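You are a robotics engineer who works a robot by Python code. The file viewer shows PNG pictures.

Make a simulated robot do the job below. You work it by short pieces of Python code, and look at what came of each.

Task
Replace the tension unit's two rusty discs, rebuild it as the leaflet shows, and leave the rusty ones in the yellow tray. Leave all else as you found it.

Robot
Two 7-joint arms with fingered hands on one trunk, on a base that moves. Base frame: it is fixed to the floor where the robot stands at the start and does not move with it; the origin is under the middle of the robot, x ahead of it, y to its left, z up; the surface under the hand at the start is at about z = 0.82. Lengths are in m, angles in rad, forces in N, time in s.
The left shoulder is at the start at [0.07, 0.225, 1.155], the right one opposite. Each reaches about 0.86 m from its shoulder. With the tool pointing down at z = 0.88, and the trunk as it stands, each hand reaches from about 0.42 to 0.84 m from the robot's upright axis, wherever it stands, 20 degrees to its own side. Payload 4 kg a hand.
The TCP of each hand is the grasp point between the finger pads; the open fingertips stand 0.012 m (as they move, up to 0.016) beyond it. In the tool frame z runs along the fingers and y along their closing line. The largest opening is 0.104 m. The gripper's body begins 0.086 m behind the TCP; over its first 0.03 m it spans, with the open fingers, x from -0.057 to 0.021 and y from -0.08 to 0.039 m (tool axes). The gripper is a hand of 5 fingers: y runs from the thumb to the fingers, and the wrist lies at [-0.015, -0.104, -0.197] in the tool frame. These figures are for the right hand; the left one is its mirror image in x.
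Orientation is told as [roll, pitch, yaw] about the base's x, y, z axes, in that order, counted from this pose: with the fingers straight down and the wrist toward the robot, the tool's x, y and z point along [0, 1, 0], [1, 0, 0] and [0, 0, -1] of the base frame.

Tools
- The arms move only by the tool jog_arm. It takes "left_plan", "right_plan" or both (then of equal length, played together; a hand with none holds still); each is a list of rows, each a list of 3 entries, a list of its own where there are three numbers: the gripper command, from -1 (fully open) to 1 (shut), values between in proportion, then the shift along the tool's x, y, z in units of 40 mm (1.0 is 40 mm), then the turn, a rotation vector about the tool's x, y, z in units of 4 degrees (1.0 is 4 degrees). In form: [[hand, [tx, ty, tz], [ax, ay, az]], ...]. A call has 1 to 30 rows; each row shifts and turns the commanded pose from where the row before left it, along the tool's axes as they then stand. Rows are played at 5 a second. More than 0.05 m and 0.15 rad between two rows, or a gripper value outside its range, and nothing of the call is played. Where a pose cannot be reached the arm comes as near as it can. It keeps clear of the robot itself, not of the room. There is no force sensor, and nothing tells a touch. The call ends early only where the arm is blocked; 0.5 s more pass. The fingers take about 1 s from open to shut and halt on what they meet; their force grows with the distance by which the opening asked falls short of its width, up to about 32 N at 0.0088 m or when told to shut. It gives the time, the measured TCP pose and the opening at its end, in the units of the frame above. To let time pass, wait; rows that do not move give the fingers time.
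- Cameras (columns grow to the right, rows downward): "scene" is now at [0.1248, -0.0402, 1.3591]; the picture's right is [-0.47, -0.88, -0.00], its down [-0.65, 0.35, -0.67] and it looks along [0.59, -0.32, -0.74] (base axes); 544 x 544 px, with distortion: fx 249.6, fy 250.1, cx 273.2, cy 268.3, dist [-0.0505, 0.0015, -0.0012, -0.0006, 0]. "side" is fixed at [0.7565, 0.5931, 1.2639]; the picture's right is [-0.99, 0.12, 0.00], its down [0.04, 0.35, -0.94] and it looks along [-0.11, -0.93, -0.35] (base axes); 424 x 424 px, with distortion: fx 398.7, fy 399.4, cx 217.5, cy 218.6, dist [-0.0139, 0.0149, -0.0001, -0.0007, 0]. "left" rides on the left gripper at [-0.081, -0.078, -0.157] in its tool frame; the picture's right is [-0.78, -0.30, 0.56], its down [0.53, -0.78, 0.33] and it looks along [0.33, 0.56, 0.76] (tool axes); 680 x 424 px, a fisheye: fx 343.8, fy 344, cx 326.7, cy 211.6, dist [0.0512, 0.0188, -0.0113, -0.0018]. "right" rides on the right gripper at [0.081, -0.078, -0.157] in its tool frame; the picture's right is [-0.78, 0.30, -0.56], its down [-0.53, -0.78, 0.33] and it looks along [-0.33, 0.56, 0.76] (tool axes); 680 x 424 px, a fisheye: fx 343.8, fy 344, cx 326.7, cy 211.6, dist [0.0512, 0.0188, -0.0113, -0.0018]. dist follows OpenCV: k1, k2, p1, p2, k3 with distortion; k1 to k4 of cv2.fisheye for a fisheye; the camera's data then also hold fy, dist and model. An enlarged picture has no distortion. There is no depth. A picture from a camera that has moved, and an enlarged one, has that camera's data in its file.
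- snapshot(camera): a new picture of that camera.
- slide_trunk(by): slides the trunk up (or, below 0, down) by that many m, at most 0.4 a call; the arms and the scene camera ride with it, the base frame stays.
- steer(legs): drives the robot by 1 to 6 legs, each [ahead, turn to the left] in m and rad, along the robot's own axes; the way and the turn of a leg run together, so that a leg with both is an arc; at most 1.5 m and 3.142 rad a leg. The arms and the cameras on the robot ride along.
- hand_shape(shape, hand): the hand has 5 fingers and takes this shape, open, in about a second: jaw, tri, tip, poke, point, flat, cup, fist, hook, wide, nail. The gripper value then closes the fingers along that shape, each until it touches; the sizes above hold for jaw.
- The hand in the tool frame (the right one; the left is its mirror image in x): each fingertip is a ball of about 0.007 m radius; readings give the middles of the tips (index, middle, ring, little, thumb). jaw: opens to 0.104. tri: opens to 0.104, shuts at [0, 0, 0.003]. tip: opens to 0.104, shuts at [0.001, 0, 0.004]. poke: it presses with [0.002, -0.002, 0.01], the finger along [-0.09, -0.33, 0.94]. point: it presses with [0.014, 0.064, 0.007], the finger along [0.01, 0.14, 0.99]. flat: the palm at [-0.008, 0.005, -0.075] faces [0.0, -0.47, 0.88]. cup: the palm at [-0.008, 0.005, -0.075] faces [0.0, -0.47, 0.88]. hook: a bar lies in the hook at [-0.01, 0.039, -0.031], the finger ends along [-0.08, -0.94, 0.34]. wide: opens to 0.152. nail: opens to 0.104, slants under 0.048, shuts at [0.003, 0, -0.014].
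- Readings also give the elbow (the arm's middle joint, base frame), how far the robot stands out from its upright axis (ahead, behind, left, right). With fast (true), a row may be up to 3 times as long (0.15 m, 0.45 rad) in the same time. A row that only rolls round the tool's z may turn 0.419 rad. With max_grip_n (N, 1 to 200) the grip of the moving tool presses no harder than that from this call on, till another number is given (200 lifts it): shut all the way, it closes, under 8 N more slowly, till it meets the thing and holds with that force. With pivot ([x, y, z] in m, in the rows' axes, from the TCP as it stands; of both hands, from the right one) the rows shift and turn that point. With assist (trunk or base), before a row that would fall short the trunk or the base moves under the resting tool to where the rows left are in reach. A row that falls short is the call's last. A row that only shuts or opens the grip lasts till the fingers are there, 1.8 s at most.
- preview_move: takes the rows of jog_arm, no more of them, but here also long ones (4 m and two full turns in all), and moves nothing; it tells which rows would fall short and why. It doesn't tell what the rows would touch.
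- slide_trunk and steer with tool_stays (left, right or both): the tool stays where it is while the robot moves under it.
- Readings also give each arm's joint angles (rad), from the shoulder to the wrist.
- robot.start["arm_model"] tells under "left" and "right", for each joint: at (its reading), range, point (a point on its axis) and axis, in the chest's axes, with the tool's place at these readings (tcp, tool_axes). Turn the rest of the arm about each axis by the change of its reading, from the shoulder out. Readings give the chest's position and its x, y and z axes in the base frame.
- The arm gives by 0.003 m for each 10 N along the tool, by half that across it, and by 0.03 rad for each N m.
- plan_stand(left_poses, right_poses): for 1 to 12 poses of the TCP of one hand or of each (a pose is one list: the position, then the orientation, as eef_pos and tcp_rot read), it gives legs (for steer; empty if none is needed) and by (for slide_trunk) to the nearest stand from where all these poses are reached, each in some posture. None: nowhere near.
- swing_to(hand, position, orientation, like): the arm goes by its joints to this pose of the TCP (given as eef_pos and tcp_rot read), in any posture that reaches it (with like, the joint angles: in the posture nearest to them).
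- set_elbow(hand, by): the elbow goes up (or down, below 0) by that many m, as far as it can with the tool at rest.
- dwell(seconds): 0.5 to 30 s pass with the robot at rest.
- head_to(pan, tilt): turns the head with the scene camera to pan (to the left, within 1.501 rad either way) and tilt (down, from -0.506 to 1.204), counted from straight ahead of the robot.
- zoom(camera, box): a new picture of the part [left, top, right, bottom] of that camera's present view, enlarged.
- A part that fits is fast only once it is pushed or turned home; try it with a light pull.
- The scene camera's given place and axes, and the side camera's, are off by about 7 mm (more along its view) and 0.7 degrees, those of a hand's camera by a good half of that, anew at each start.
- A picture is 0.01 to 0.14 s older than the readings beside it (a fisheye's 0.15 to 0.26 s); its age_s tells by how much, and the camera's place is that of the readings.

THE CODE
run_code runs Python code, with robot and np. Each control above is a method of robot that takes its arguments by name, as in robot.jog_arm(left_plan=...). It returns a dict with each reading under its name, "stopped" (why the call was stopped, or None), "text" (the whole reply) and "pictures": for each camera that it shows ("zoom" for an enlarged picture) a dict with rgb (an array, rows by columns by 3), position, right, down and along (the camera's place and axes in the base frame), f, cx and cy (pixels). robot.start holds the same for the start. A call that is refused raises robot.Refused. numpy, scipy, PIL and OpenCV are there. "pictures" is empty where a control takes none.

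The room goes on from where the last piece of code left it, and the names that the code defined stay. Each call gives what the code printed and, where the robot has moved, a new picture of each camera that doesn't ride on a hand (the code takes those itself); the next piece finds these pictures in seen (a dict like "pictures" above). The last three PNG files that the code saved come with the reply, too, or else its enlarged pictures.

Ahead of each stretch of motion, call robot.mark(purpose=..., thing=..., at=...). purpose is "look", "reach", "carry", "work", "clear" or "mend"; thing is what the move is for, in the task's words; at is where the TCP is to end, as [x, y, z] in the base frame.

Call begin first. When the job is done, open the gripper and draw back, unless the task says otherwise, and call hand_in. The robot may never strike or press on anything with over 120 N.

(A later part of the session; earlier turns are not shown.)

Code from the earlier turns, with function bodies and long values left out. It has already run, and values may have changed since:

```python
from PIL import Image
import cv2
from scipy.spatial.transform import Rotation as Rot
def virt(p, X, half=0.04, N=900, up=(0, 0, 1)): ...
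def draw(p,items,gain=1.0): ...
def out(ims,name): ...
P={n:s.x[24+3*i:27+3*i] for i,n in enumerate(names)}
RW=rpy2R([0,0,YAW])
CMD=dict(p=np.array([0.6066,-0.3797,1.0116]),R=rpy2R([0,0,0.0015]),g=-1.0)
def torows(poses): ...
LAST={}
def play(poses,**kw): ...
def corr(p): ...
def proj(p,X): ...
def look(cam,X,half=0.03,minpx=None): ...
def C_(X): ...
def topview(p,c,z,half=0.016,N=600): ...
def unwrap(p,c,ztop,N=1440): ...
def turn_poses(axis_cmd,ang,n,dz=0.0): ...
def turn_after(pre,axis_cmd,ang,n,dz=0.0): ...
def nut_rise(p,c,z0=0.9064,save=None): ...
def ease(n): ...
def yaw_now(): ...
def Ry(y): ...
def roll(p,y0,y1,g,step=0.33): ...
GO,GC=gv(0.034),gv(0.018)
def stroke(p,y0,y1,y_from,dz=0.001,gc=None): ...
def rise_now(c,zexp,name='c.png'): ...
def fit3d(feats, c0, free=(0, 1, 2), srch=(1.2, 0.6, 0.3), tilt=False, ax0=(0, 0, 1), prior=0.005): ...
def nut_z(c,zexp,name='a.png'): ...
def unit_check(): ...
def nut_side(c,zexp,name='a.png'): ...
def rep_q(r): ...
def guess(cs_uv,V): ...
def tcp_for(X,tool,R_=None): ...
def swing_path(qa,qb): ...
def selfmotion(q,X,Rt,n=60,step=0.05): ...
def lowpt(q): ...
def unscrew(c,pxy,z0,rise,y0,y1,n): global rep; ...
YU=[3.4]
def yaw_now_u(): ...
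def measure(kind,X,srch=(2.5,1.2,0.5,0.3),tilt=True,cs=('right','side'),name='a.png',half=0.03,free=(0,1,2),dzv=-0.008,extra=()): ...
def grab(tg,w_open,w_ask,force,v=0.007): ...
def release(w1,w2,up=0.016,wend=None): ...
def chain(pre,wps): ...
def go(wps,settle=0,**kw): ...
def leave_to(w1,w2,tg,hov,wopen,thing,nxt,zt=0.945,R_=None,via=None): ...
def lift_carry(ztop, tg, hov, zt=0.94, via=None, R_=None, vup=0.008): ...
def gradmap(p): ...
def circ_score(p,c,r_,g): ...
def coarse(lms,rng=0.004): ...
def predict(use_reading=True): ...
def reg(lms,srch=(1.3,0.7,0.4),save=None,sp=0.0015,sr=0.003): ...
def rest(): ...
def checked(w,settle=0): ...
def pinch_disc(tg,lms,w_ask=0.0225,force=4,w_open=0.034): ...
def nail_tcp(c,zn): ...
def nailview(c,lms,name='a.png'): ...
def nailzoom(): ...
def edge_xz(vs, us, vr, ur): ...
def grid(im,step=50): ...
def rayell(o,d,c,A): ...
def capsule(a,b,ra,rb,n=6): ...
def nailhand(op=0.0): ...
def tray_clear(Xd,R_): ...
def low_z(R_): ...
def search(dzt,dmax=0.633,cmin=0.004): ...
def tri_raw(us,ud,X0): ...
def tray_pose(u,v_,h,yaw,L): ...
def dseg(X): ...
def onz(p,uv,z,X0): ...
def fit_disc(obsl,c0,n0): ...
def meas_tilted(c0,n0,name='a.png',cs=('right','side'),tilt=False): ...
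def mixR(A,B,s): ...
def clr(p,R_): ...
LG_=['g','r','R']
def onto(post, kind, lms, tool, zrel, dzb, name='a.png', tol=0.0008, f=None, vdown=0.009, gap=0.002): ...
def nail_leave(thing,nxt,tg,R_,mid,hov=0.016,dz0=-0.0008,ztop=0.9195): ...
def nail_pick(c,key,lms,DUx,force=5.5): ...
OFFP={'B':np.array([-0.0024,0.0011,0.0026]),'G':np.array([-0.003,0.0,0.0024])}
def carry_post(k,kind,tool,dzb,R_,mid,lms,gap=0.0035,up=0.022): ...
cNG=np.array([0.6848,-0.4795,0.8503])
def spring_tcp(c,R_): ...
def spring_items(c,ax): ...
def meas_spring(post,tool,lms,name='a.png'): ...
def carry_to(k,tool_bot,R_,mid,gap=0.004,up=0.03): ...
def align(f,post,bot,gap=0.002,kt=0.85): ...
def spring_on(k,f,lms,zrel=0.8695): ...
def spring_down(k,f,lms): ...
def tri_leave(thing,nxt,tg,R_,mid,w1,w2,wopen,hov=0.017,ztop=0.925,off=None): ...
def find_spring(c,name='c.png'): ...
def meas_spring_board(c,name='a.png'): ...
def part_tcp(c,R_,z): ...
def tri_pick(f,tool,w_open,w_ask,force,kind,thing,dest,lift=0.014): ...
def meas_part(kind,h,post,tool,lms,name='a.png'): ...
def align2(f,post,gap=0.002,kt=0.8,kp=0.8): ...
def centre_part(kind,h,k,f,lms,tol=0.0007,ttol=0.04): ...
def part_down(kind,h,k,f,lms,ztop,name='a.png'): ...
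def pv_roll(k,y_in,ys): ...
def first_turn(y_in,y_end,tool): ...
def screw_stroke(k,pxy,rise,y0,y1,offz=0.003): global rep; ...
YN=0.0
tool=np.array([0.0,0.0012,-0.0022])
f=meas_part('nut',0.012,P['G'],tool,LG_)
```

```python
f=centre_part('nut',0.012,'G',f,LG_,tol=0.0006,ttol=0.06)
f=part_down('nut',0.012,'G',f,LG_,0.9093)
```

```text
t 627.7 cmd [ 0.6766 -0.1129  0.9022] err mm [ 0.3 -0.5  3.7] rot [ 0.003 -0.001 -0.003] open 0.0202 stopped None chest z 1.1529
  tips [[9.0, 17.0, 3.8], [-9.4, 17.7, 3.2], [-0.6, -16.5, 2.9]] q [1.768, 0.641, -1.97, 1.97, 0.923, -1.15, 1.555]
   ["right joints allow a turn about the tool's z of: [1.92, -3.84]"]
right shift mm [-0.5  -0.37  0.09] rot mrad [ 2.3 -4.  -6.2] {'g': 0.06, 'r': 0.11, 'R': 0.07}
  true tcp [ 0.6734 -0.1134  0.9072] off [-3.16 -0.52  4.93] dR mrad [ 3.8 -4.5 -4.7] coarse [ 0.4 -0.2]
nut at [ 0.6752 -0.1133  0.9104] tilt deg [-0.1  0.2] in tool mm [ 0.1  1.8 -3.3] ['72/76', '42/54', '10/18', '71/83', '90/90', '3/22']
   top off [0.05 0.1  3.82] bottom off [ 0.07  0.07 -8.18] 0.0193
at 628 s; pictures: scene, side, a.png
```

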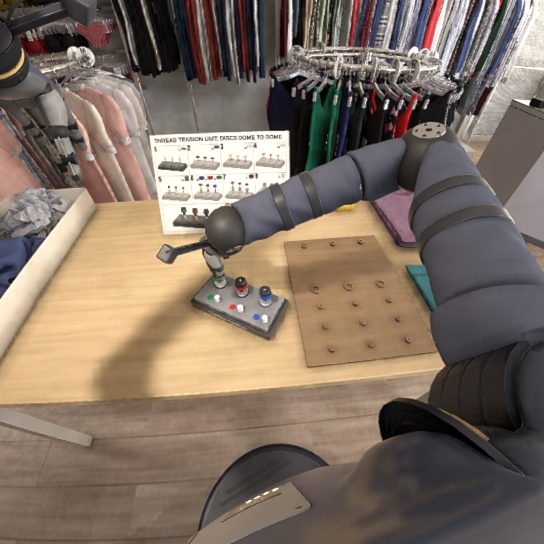

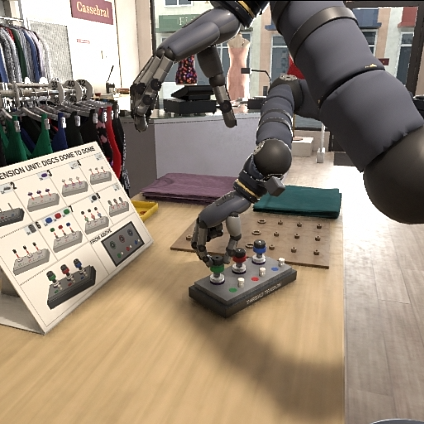

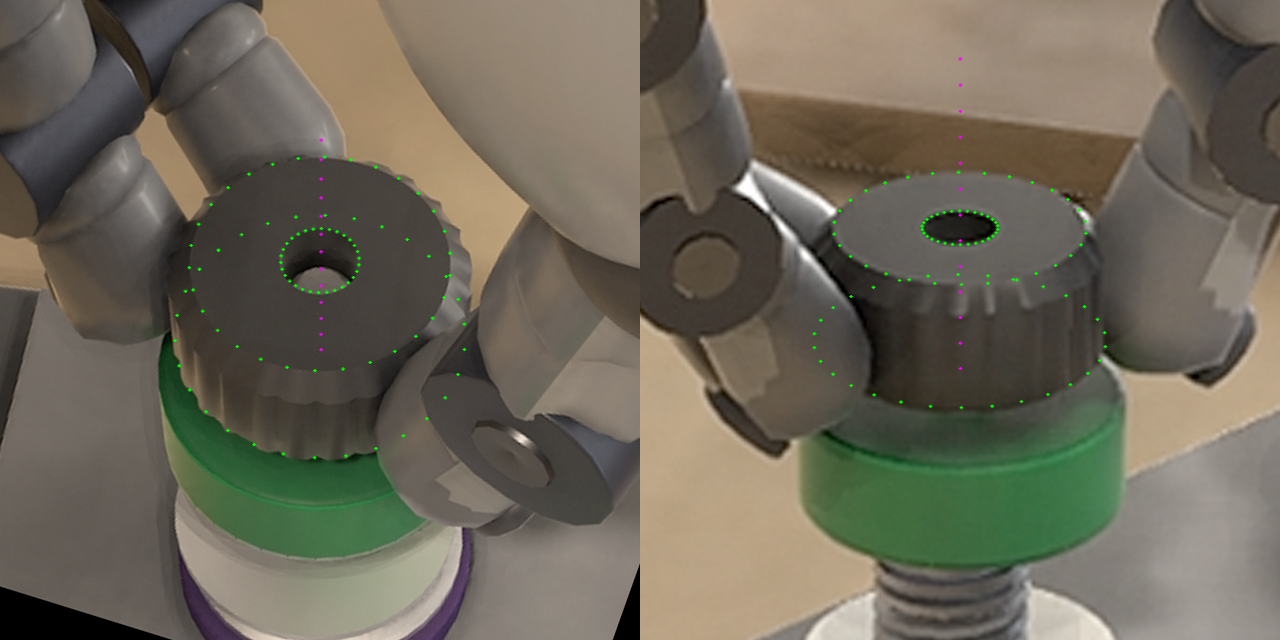

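```python
robot.mark(purpose='work',thing='nut',at=[float(P['G'][0]),float(P['G'][1]),0.9045])
first_turn(YN,-1.3,f['tool']); rest(); print(nut_side(P['G'],0.9102))
print(CMD['p'])
# where the leaflet's corners are (no motion)
def ray_(p,u,v,dist,fy):
    K=np.array([[p['f'],0,p['cx']],[0,fy,p['cy']],[0,0,1]]); xy=cv2.undistortPoints(np.array([[[u,v]]],float),K,np.array(dist))[0,0]
    d=xy[0]*np.array(p['right'])+xy[1]*np.array(p['down'])+np.array(p['along']); return np.array(p['position']),d/np.linalg.norm(d)
ps_=robot.snapshot(camera='scene')['pictures']['scene']; pd_=robot.snapshot(camera='side')['pictures']['side']
def tri2(a,b):
    A=np.zeros((3,3));B=np.zeros(3)
    for o,d in (a,b): M=np.eye(3)-np.outer(d,d); A+=M; B+=M@o
    return np.linalg.solve(A,B)
ds=[-0.0505,0.0015,-0.0012,-0.0006,0]; dd=[-0.0139,0.0149,-0.0001,-0.0007,0]
for n,(a,b) in dict(topright=((289,130),(98,142)),botright=((290,230),(153,243)),botleft=((163,235),(45,333))).items():
    print(n,tri2(ray_(ps_,*a,ds,250.1),ray_(pd_,*b,dd,399.4)))
for y0 in (3.55,3.4,3.25):
    p=np.r_[0.6777,-0.1136,0.905]
    a=roll(p,-1.3,y0,GO,0.41)
    print(y0,robot.preview_move(right_plan=torows(a))['text'][:300])
```

```text
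t 631.1 cmd [ 0.6778 -0.1111  0.9019] err mm [-0.1  0.1  3.7] rot [-0.001 -0.004  0.004] open 0.0194 stopped None chest z 1.1523
  tips [[9.0, 17.0, 3.8], [-9.0, 16.7, 3.7], [0.2, -16.5, 3.6]] q [1.724, 0.255, -1.93, 1.553, 1.375, -1.799, 2.56]
   ["right joints allow a turn about the tool's z of: [0.698, -2.094]"]
(np.float64(0.0037401183666332383), ['9/14', '21/42'])
[ 0.6778 -0.1111  0.9019]
topright [ 0.9423 -0.4614  1.0882]
botright [ 0.8139 -0.4033  0.8218]
botleft [ 0.9858 -0.0168  0.8289]
3.55 every row is in reach
right fingertips at the last pose, as now bent (base frame): [[0.664, -0.13, 0.904], [0.657, -0.113, 0.905], [0.67, -0.09, 0.973], [0.667, -0.078, 0.978], [0.691, -0.108, 0.905]]
3.4 every row is in reach
right fingertips at the last pose, as now bent (base frame): [[0.662, -0.128, 0.904], [0.658, -0.11, 0.905], [0.674, -0.089, 0.973], [0.673, -0.077, 0.978], [0.692, -0.11, 0.905]]
3.25 every row is in reach
right fingertips at the last pose, as now bent (base frame): [[0.661, -0.125, 0.904], [0.659, -0.107, 0.905], [0.678, -0.089, 0.973], [0.678, -0.077, 0.978], [0.692, -0.113, 0.905]]
at 632 s; pictures: scene, side, a.png
```

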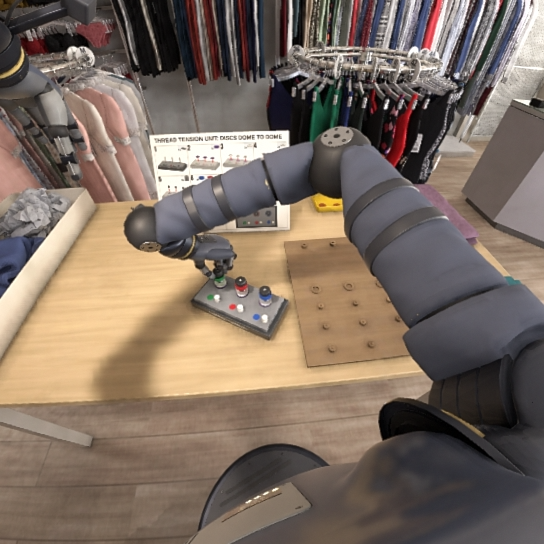

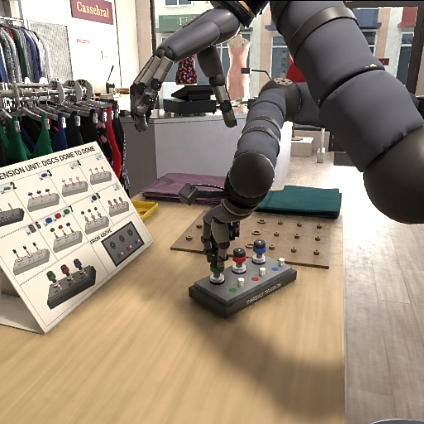

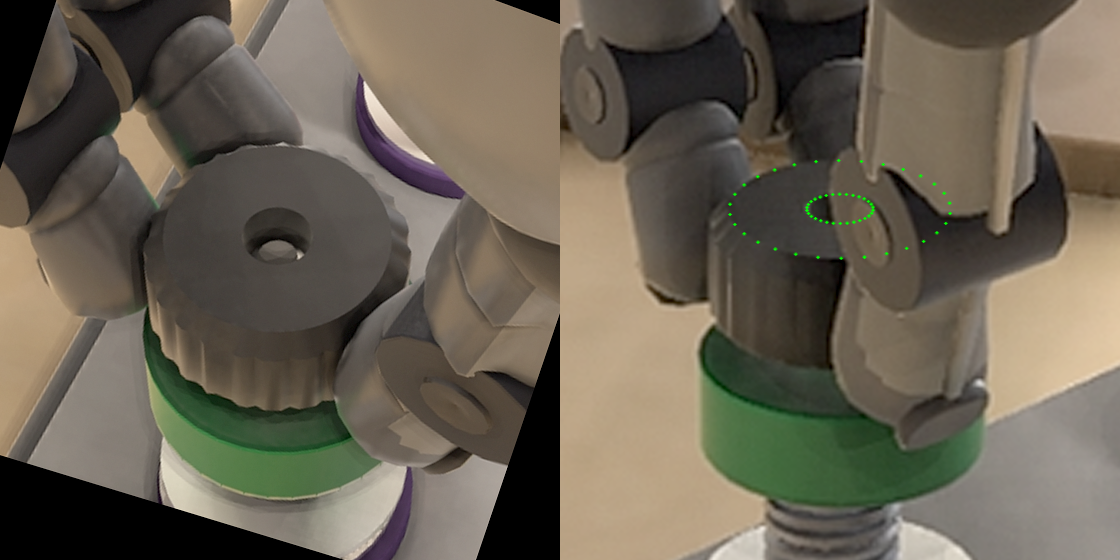

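```python
rise=0.00378
for i in range(2):
    exp,m=screw_stroke('G',(0.6779,-0.1133),rise,3.55,-1.3,offz=0.0038)
    assert abs(exp-m)<0.0005
    rise=exp
unit_check(); print(rise)
reg(LG_)
f=measure('nut',np.r_[P['G'][:2],0.9064+rise],tilt=False,srch=(1.0,0.6,0.3),half=0.022,dzv=-0.004,name='b.png')
```

```text
t 642.1 open 0.0219 q [1.59, 0.134, -1.831, 0.89, 1.967, -1.998, -2.78] err [-0.1 -0.8  2.7] | end open 0.0213 err [-1.8  0.1  2.9] [1.735, 0.257, -1.941, 1.553, 1.389, -1.792, 2.562] expected 3.01 measured 3.02 ['11/16', '25/46']
t 652.5 open 0.0217 q [1.597, 0.14, -1.833, 0.902, 1.969, -1.995, -2.78] err [-0.5 -1.7  5.2] | end open 0.0212 err [ 0.1 -0.4  3.8] [1.751, 0.248, -1.963, 1.548, 1.407, -1.775, 2.566] expected 2.24 measured 2.24 ['13/14', '14/46']
[('g', [0.02, -0.1], 90), ('r', [0.07, -0.24], 90), ('b', [0.0, -0.3], 90), ('G', [0.09, -0.46], 50), ('R', [0.1, -0.09], 73)]
0.0022361970520086154
right shift mm [-1.82  1.46 -0.83] rot mrad [ 1.8  0.4 24.6] {'g': 0.05, 'r': 0.05}
  true tcp [ 0.6755 -0.1131  0.9068] off [-2.37  0.22  3.89] dR mrad [ 3.3 -0.1 26.1] coarse [0.6 0.2]
nut at [ 0.6755 -0.1136  0.9085] tilt deg [0. 0.] in tool mm [-0.2  0.5 -1.6] ['70/76', '43/52', '13/20', '24/45', '12/40', '1/17']
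at 652 s; pictures: scene, side, a.png, b.png
```

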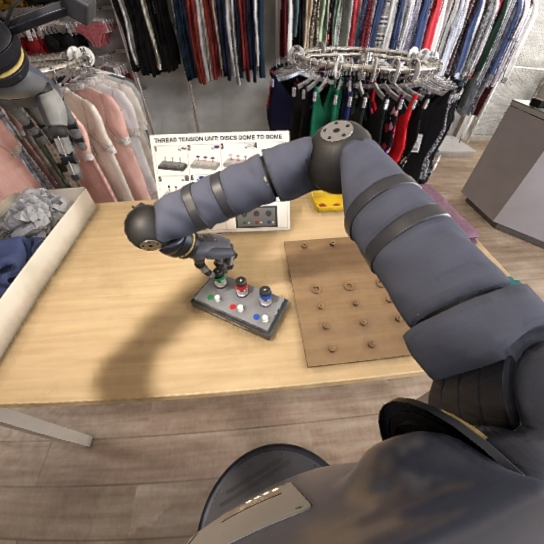

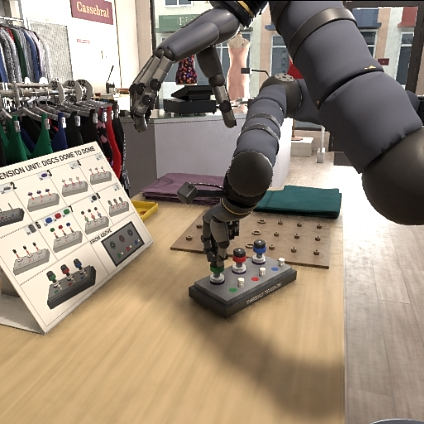

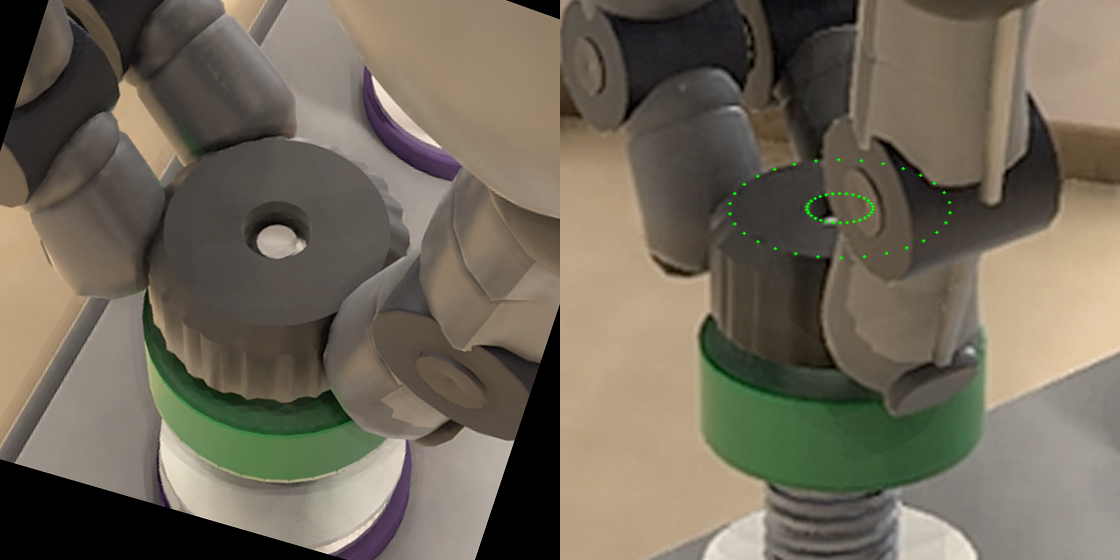

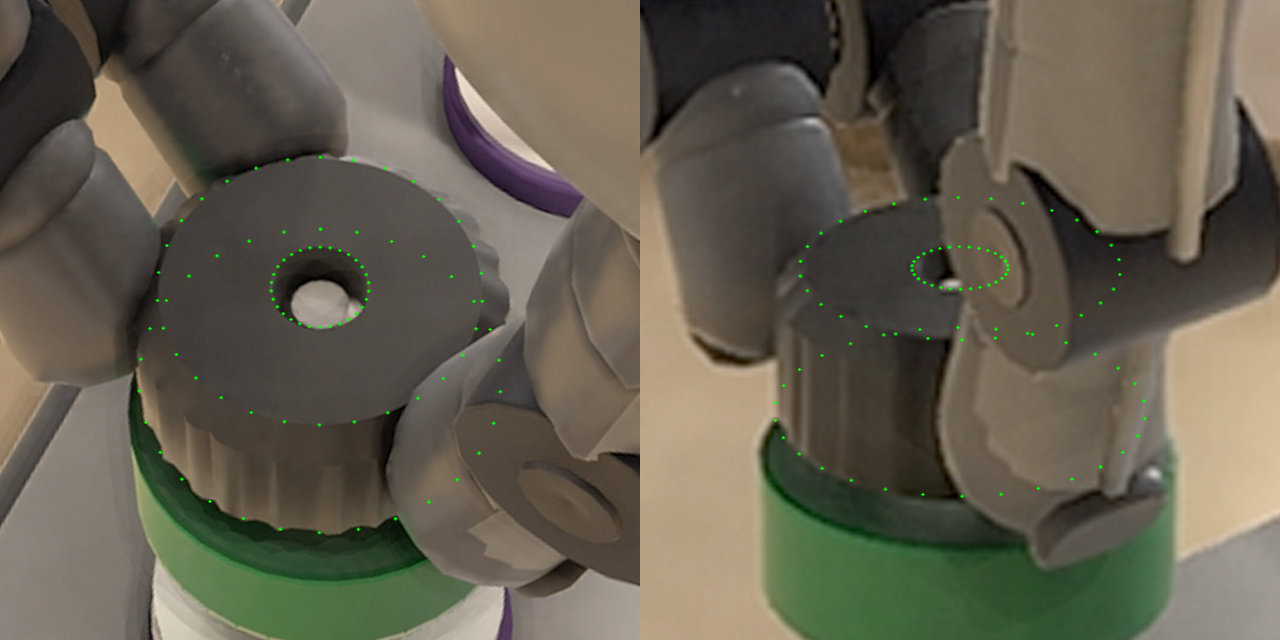

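```python
for i in range(3):
    exp,m=screw_stroke('G',(0.6779,-0.1133),rise,3.55,-1.3 if i<2 else -1.4,offz=0.0036)
    assert abs(exp-m)<0.0005
    rise=exp
unit_check(); print(rise)
reg(LG_)
f=measure('nut',np.r_[P['G'][:2],0.9064+rise],tilt=False,srch=(1.0,0.6,0.3),half=0.022,dzv=-0.004,name='b.png')
```

```text
t 663.0 open 0.0206 q [1.592, 0.136, -1.834, 0.894, 1.969, -1.995, -2.78] err [ 0.7 -1.7  3.1] | end open 0.0194 err [ 0.6 -0.1  3.3] [1.756, 0.243, -1.986, 1.548, 1.415, -1.752, 2.571] expected 1.46 measured 1.48 ['9/14', '11/33']
t 673.7 open 0.0211 q [1.595, 0.138, -1.833, 0.895, 1.974, -1.995, -2.782] err [ 0.3 -1.8  4.1] | end open 0.0204 err [-0.2  0.2  2.4] [1.738, 0.243, -1.969, 1.543, 1.398, -1.768, 2.569] expected 0.69 measured 0.70 ['9/13', '23/41']
t 684.6 open 0.0215 q [1.595, 0.134, -1.845, 0.892, 1.977, -1.988, -2.786] err [-0.3 -0.8  3.8] | end open 0.0164 err [-1.3 -0.9  3.4] [1.738, 0.229, -1.96, 1.506, 1.445, -1.801, 2.634] expected 0.00 measured 0.35 ['5/15', '26/50']
[('g', [0.03, -0.1], 90), ('r', [0.06, -0.24], 90), ('b', [-0.0, -0.31], 90), ('G', [-0.24, 0.03], 64), ('R', [0.09, -0.08], 73)]
0
right shift mm [-0.02 -0.13  0.04] rot mrad [-0.1  0.   0. ] {'g': 0.0}
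  true tcp [ 0.6753 -0.1131  0.9053] off [-2.56  0.23  4.53] dR mrad [ 1.4 -0.5  1.5] coarse [-0.8 -0.8]
nut at [ 0.6753 -0.1134  0.9065] tilt deg [0. 0.] in tool mm [-0.1  0.3 -1.2] ['24/38', '13/20', '8/12', '40/58', '10/32', '1/12']
at 685 s; pictures: scene, side, a.png, b.png
```

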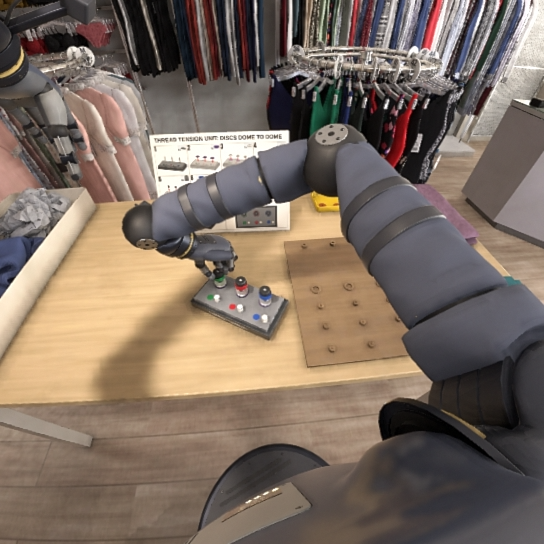

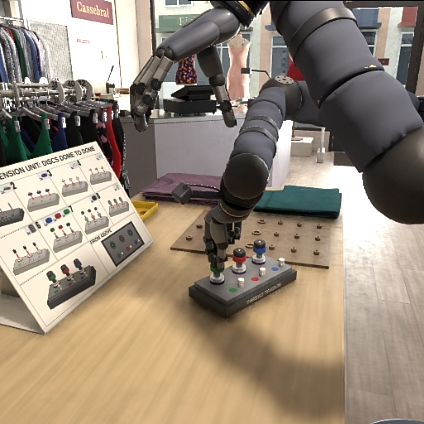

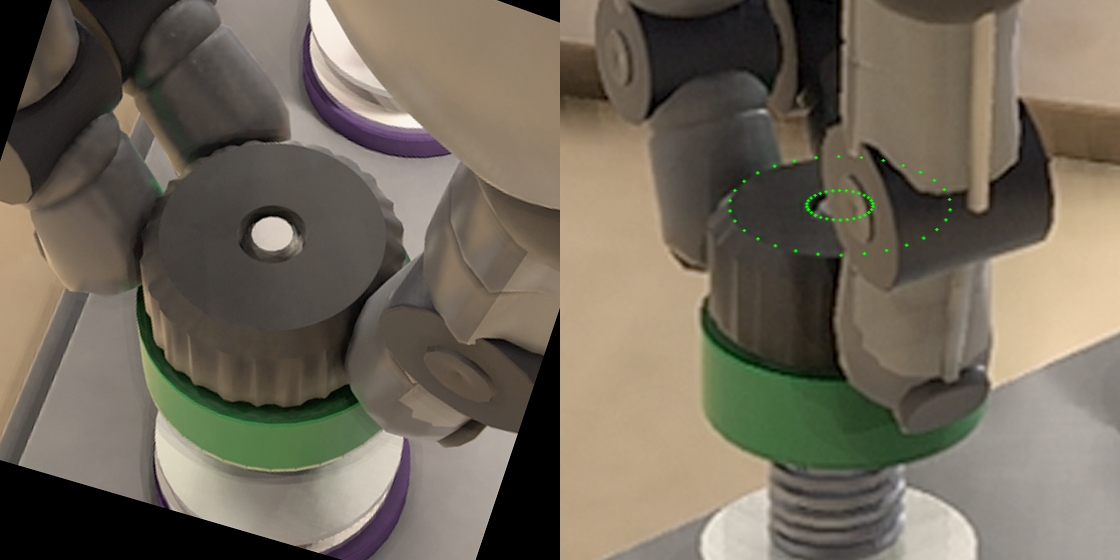

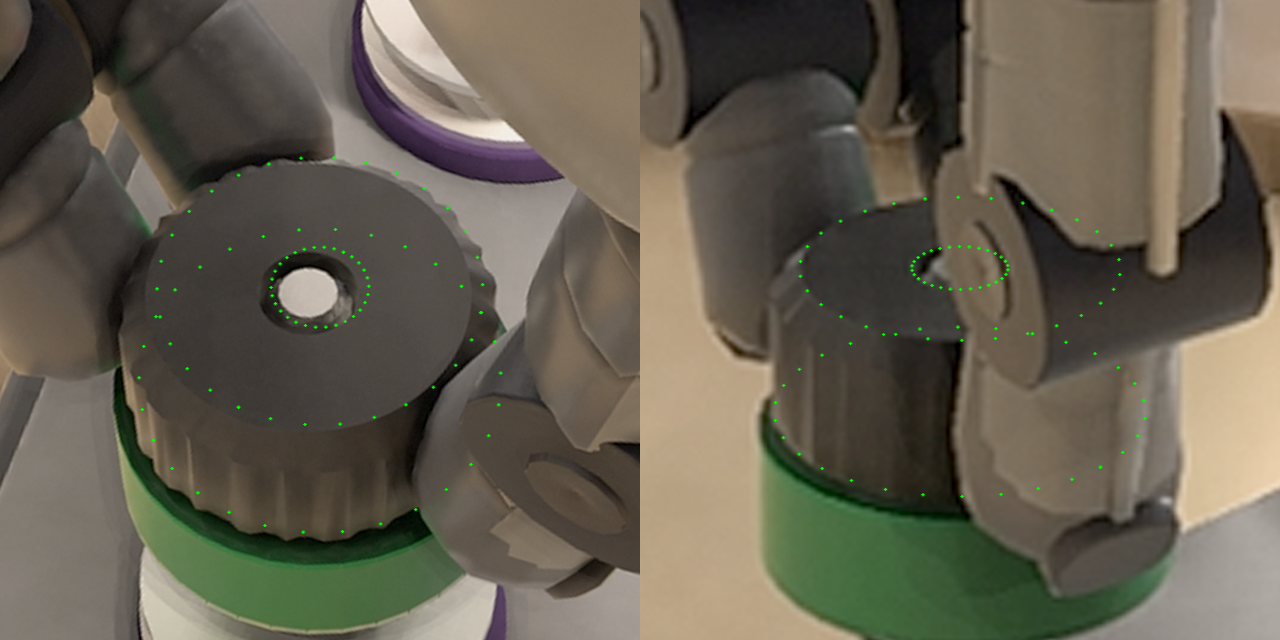

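```python
Xb=np.r_[P['G'][:2],0.902]
predict(); a0=look('right',Xb,0.02); b0=look('side',Xb,0.02)
p=CMD['p'].copy()
ps=[(p,Ry(-1.47),GC),(p,Ry(-1.54),GC)]
pv=robot.preview_move(right_plan=torows(ps))['text']; assert pv.startswith('every'),pv
play(ps,max_grip_n=12); YU[0]=-1.54; rest()
predict(); a1=look('right',Xb,0.02); b1=look('side',Xb,0.02)
out([draw(virt(b0,Xb,0.016,640),[],2.2),draw(virt(b1,Xb,0.016,640),[],2.2)],'a.png')
out([draw(virt(a0,Xb,0.018,640),[],2.0),draw(virt(a1,Xb,0.018,640),[],2.0)],'b.png')
print(LAST['right_opening'],LAST['right_fingertips'],LAST['right_tcp_rot'])
```

```text
t 685.5 cmd [ 0.6779 -0.1133  0.9008] err mm [-1.4 -0.8  3.4] rot [ 0.    -0.002 -0.004] open 0.0164 stopped None chest z 1.1525
  tips [[9.2, 15.7, 3.9], [-8.2, 16.5, 4.8], [-1.6, -18.2, 2.8]] q [1.716, 0.209, -1.939, 1.431, 1.503, -1.85, 2.716]
   ["right joints allow a turn about the tool's z of: [0.524, -2.269]"]
0.0164 [[0.0092, 0.0157, 0.0039], [-0.0082, 0.0165, 0.0048], [-0.0246, -0.0066, -0.0571], [-0.0357, -0.0081, -0.0629], [-0.0012, -0.0185, 0.0026]] [0.002, 0.002, -1.543]
at 686 s; pictures: scene, side, a.png, b.png
```

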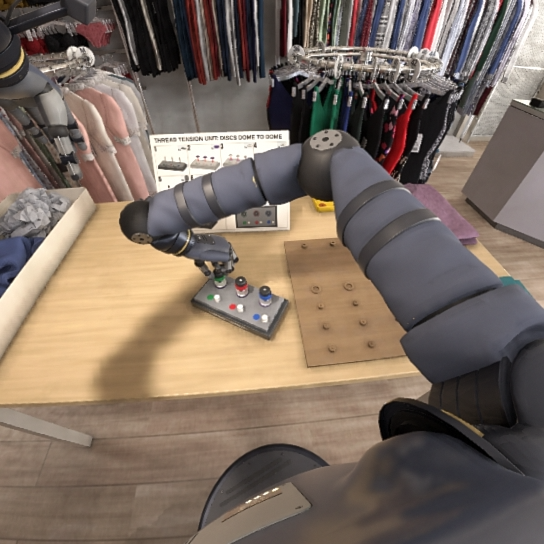

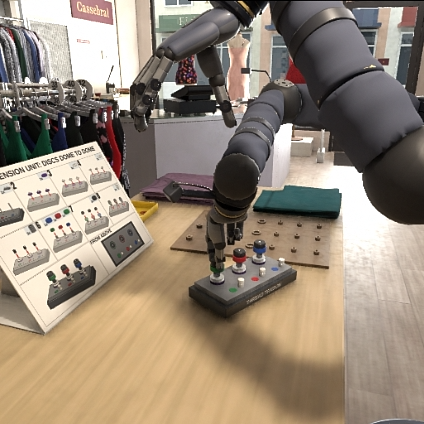

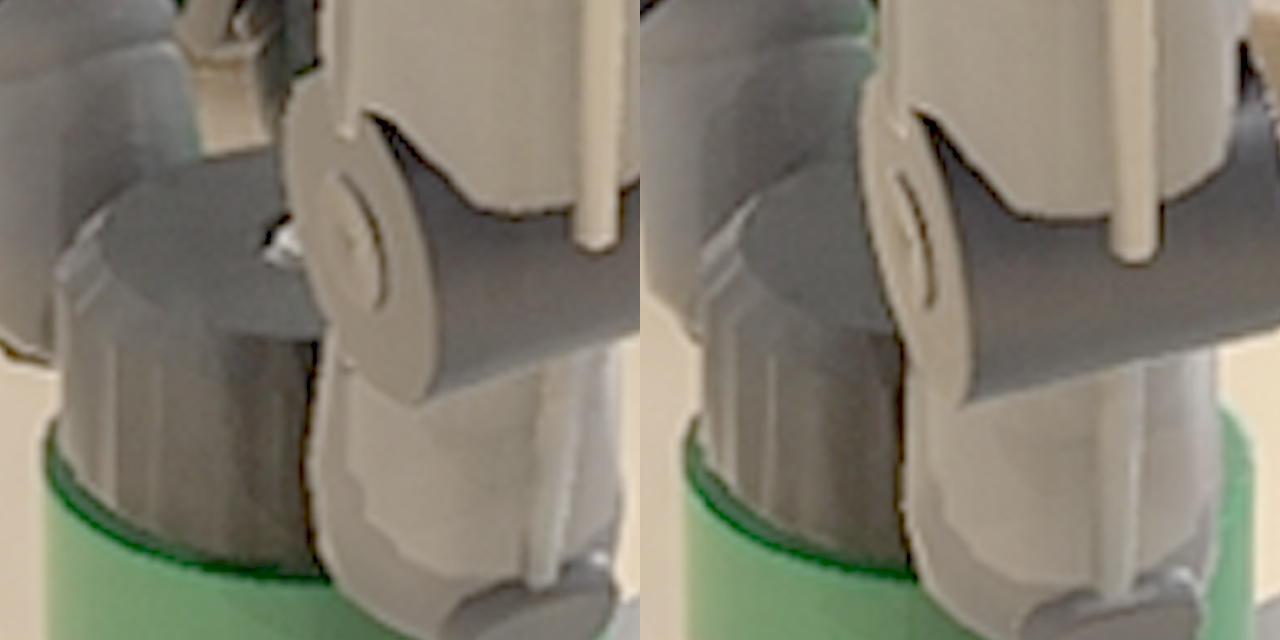

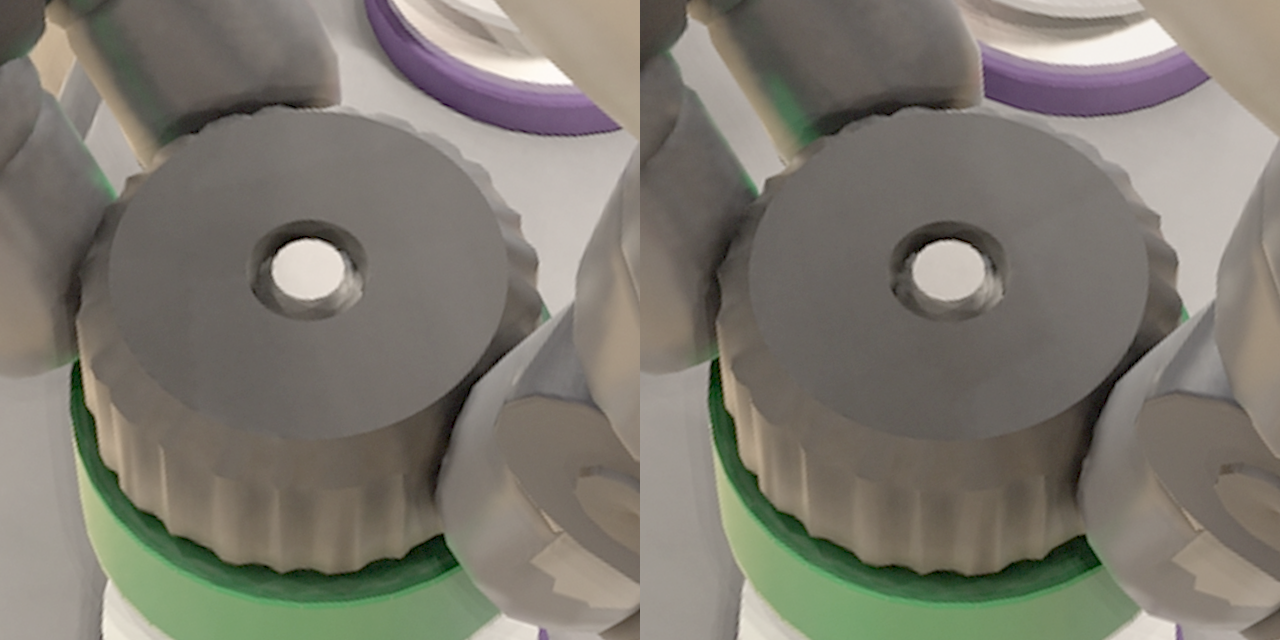

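```python
a0,b0=a1,b1
ps=[(p,Ry(-1.62),GC),(p,Ry(-1.80),GC),(p,Ry(-1.92),GC)]
pv=robot.preview_move(right_plan=torows(ps))['text']; assert pv.startswith('every'),pv
play(ps,max_grip_n=12); YU[0]=-1.92; rest()
predict(); a1=look('right',Xb,0.02); b1=look('side',Xb,0.02)
out([draw(virt(b0,Xb,0.016,640),[],2.2),draw(virt(b1,Xb,0.016,640),[],2.2)],'a.png')
out([draw(virt(a0,Xb,0.018,640),[],2.0),draw(virt(a1,Xb,0.018,640),[],2.0)],'b.png')
print(LAST['right_opening'],LAST['right_fingertips'],LAST['right_tcp_rot']); unit_check()
```

```text
t 687.0 cmd [ 0.6779 -0.1133  0.9008] err mm [-1.9 -1.1  4.3] rot [ 0.001 -0.001 -0.002] open 0.0165 stopped None chest z 1.158
  tips [[9.2, 15.7, 3.9], [-8.2, 16.5, 4.8], [-2.1, -18.5, 2.6]] q [1.693, 0.145, -1.962, 1.227, 1.695, -1.899, 2.943]
   ["right joints allow a turn about the tool's z of: [0.349, -2.618]"]
0.0166 [[0.0092, 0.0157, 0.0039], [-0.0082, 0.0165, 0.0048], [-0.0246, -0.0066, -0.0571], [-0.0357, -0.0081, -0.0629], [-0.0021, -0.0185, 0.0026]] [0.001, 0.001, -1.92]
[('g', [0.03, -0.09], 90), ('r', [0.07, -0.24], 90), ('b', [-0.0, -0.3], 90), ('G', [0.05, -0.71], 69), ('R', [0.1, -0.12], 73)]
at 687 s; pictures: scene, side, a.png, b.png
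```

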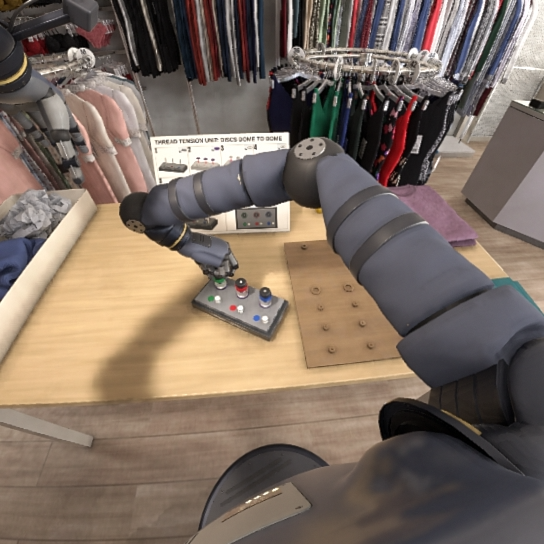

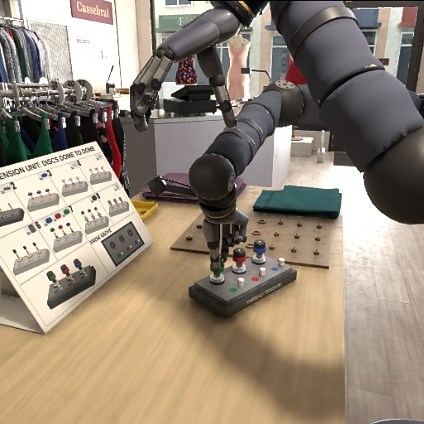

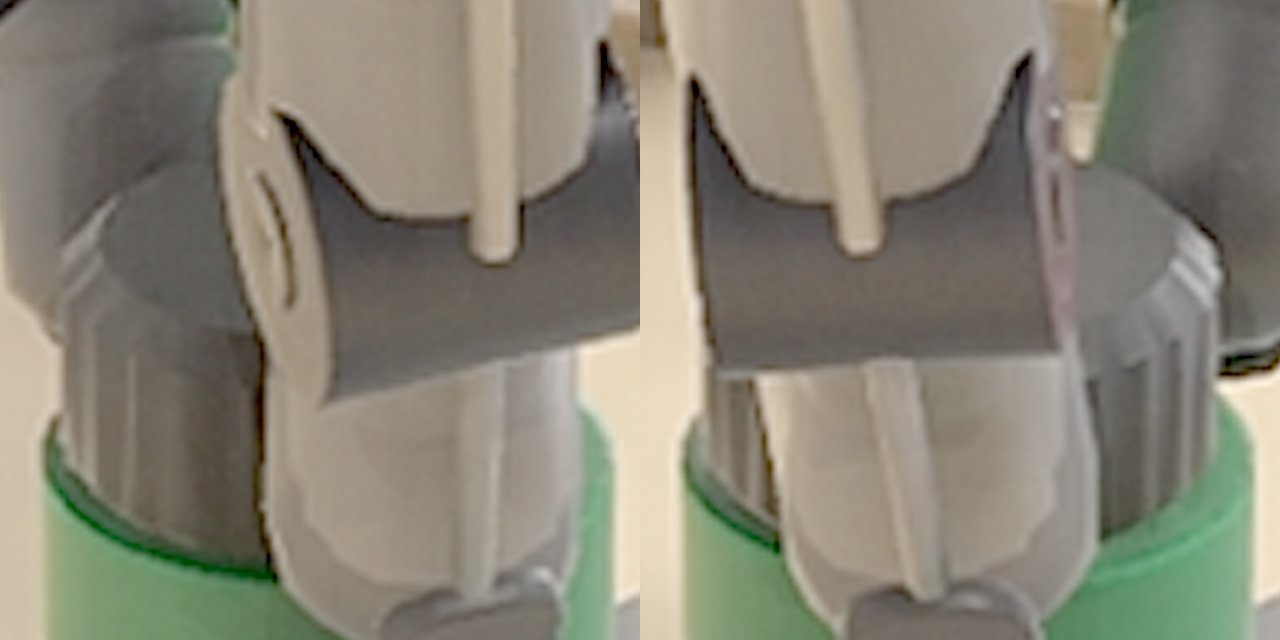

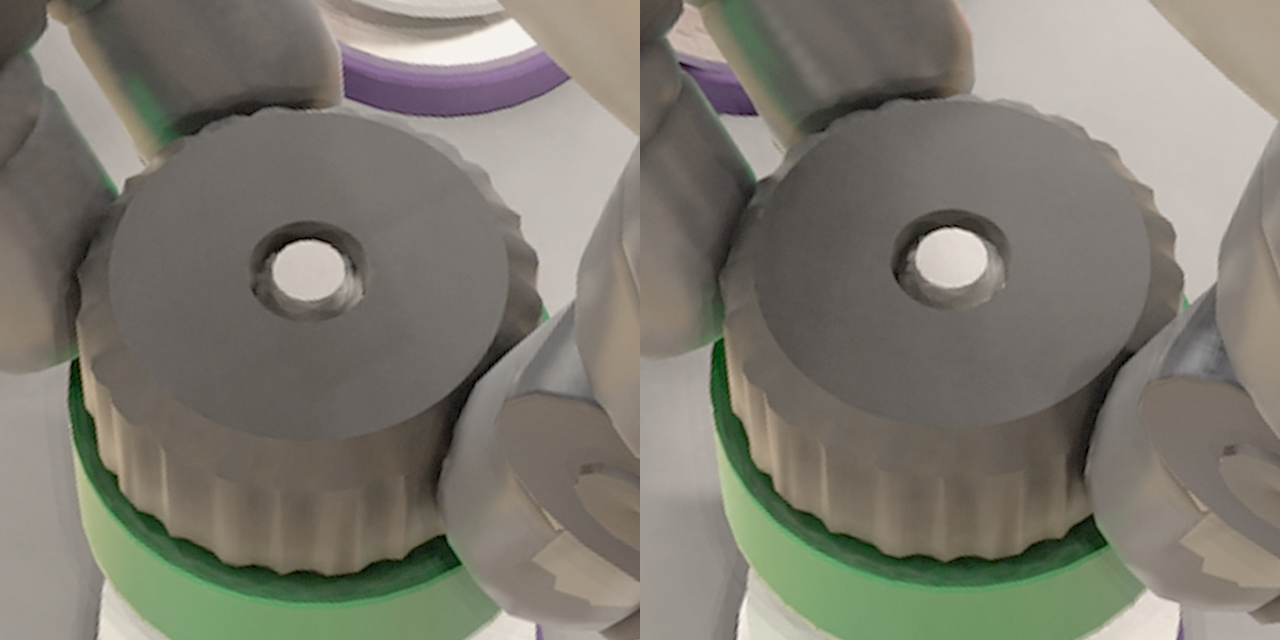

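```python
from scipy.ndimage import map_coordinates, gaussian_filter
def unwrap(p,k,az=np.radians(np.arange(-75,75.01,0.25))):
    c0=np.r_[P[k][:2],0.9065]
    ft=fit3d([(p,0,.011,(-1,1),None),(p,0,.0033,(-1,0.3),(1,1,1))],c0,free=(0,1),srch=(2.0,1.0,0.5,0.3)); c=ft['c']
    o=corr(p)[0]; a0_=np.arctan2(o[1]-c[1],o[0]-c[0]); zs=np.linspace(-0.001,-0.014,131)
    A,Z=np.meshgrid(az+a0_,zs); X=np.stack([c[0]+0.0127*np.cos(A),c[1]+0.0127*np.sin(A),c[2]+Z],-1).reshape(-1,3)
    U=proj(p,X); im=np.stack([map_coordinates(p['rgb'][:,:,j].astype(float),[U[:,1],U[:,0]],order=1) for j in range(3)],-1).reshape(len(zs),len(az),3)
    return im,a0_,ft['q']
u0,z0_,q0=unwrap(a0,'G'); u1,z1_,q1=unwrap(a1,'G'); print(z0_,z1_,z1_-z0_,q0,q1)
im=np.vstack([u0,u1]); im=np.clip(im*1.9,0,255).astype(np.uint8)
Image.fromarray(im).resize((im.shape[1]*2,im.shape[0]*3),Image.BICUBIC).save('a.png')
def phase(u):
    az=np.radians(np.arange(-75,75.01,0.25)); g=gaussian_filter(u[:,:,1]-u[:,:,0],1.0); edge=np.array([np.argmax(np.gradient(g[85:,j]))+85 for j in range(g.shape[1])],float)
    m=(az>-0.95)&(az<0.45); e=edge[m]-np.polyval(np.polyfit(az[m],edge[m],2),az[m])
    best=[(abs((e*np.exp(-1j*n*az[m])).mean()),n,np.angle((e*np.exp(-1j*n*az[m])).mean())) for n in range(16,33)]
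    return sorted(best)[-3:]
print(phase(u0)); print(phase(u1))
```

```text
0.793558695423415 0.4079987053220543 -0.38555999010136066 ['70/75', '54/54'] ['64/70', '54/54']
[(np.float64(2.0120933652447257), 30, np.float64(0.8933598170668077)), (np.float64(2.208218977158605), 28, np.float64(0.38870071466661094)), (np.float64(2.2684096468141095), 29, np.float64(0.6235143475764935))]
[(np.float64(0.9738394932120195), 21, np.float64(-1.08266283268077)), (np.float64(1.0053251011091957), 26, np.float64(1.285111340951322)), (np.float64(1.0423258037496164), 25, np.float64(1.0304816534763537))]
at 687 s; pictures: a.png
```

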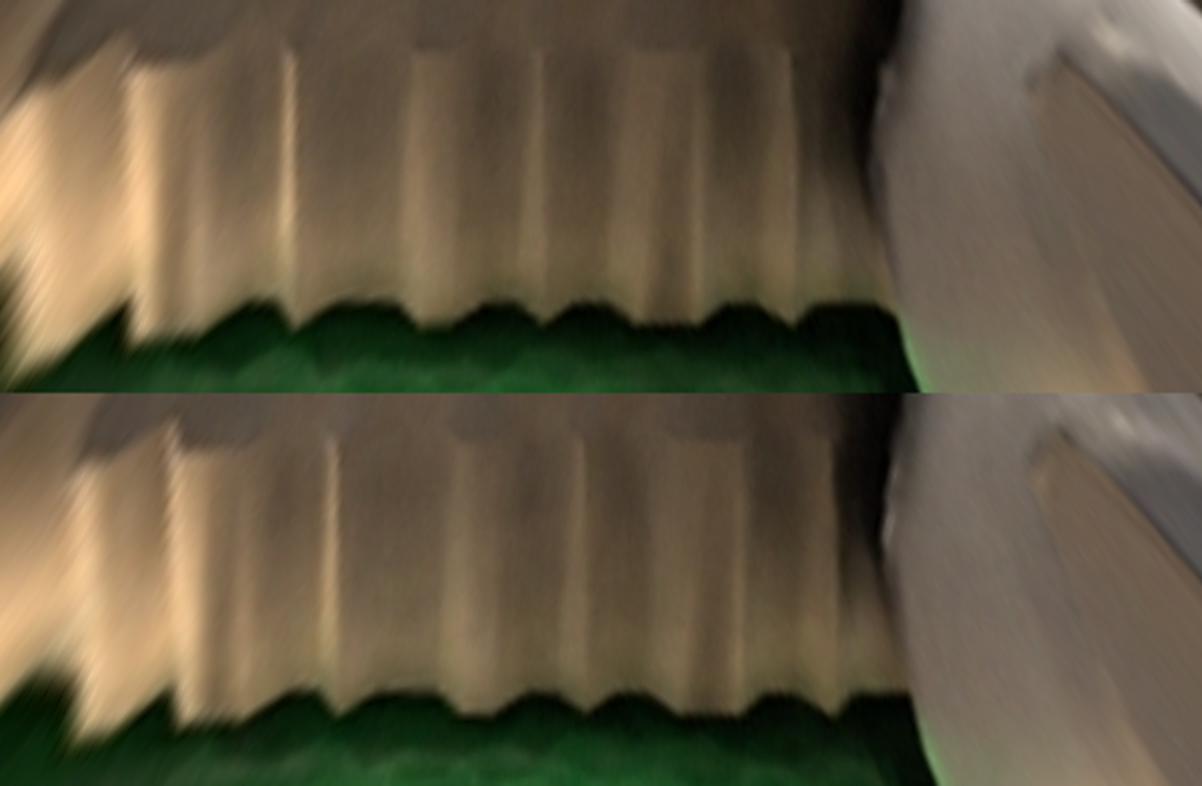

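```python
a0,b0,u0=a1,b1,u1
ps=[(p,Ry(-2.0),GC),(p,Ry(-2.1),GC)]
pv=robot.preview_move(right_plan=torows(ps))['text']; assert pv.startswith('every'),pv
play(ps,max_grip_n=12); YU[0]=-2.1; rest()
predict(); a1=look('right',Xb,0.02); b1=look('side',Xb,0.02)
z0_=z1_; u1,z1_,q1=unwrap(a1,'G'); print(z1_-z0_,q1)
im=np.vstack([u0,u1]); im=np.clip(im*1.9,0,255).astype(np.uint8)
Image.fromarray(im).resize((im.shape[1]*2,im.shape[0]*3),Image.BICUBIC).save('a.png')
out([draw(virt(a0,Xb,0.018,640),[],2.0),draw(virt(a1,Xb,0.018,640),[],2.0)],'b.png')
print(LAST['right_opening'],LAST['right_fingertips'],LAST['right_tcp_rot']); unit_check()
```

```text
t 688.3 cmd [ 0.6779 -0.1133  0.9008] err mm [-2.  -0.7  4. ] rot [ 0.    -0.001 -0.006] open 0.0166 stopped None chest z 1.1579
  tips [[9.2, 15.7, 3.9], [-8.2, 16.5, 4.8], [-2.1, -18.5, 2.6]] q [1.803, 0.059, -2.203, 1.14, 1.991, -1.78, 3.007]
   ["right joints allow a turn about the tool's z of: [0.175, -2.793]"]
-0.180440129469547 ['76/80', '49/54']
0.0165 [[0.0092, 0.0157, 0.0039], [-0.0082, 0.0165, 0.0048], [-0.0246, -0.0066, -0.0571], [-0.0357, -0.0081, -0.0629], [-0.0021, -0.0185, 0.0026]] [0.0, 0.0, -2.104]
[('g', [0.02, -0.1], 90), ('r', [0.06, -0.24], 90), ('b', [-0.01, -0.31], 90), ('G', [-0.08, -0.02], 55), ('R', [0.1, -0.09], 72)]
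at 689 s; pictures: scene, side, a.png, b.png
```

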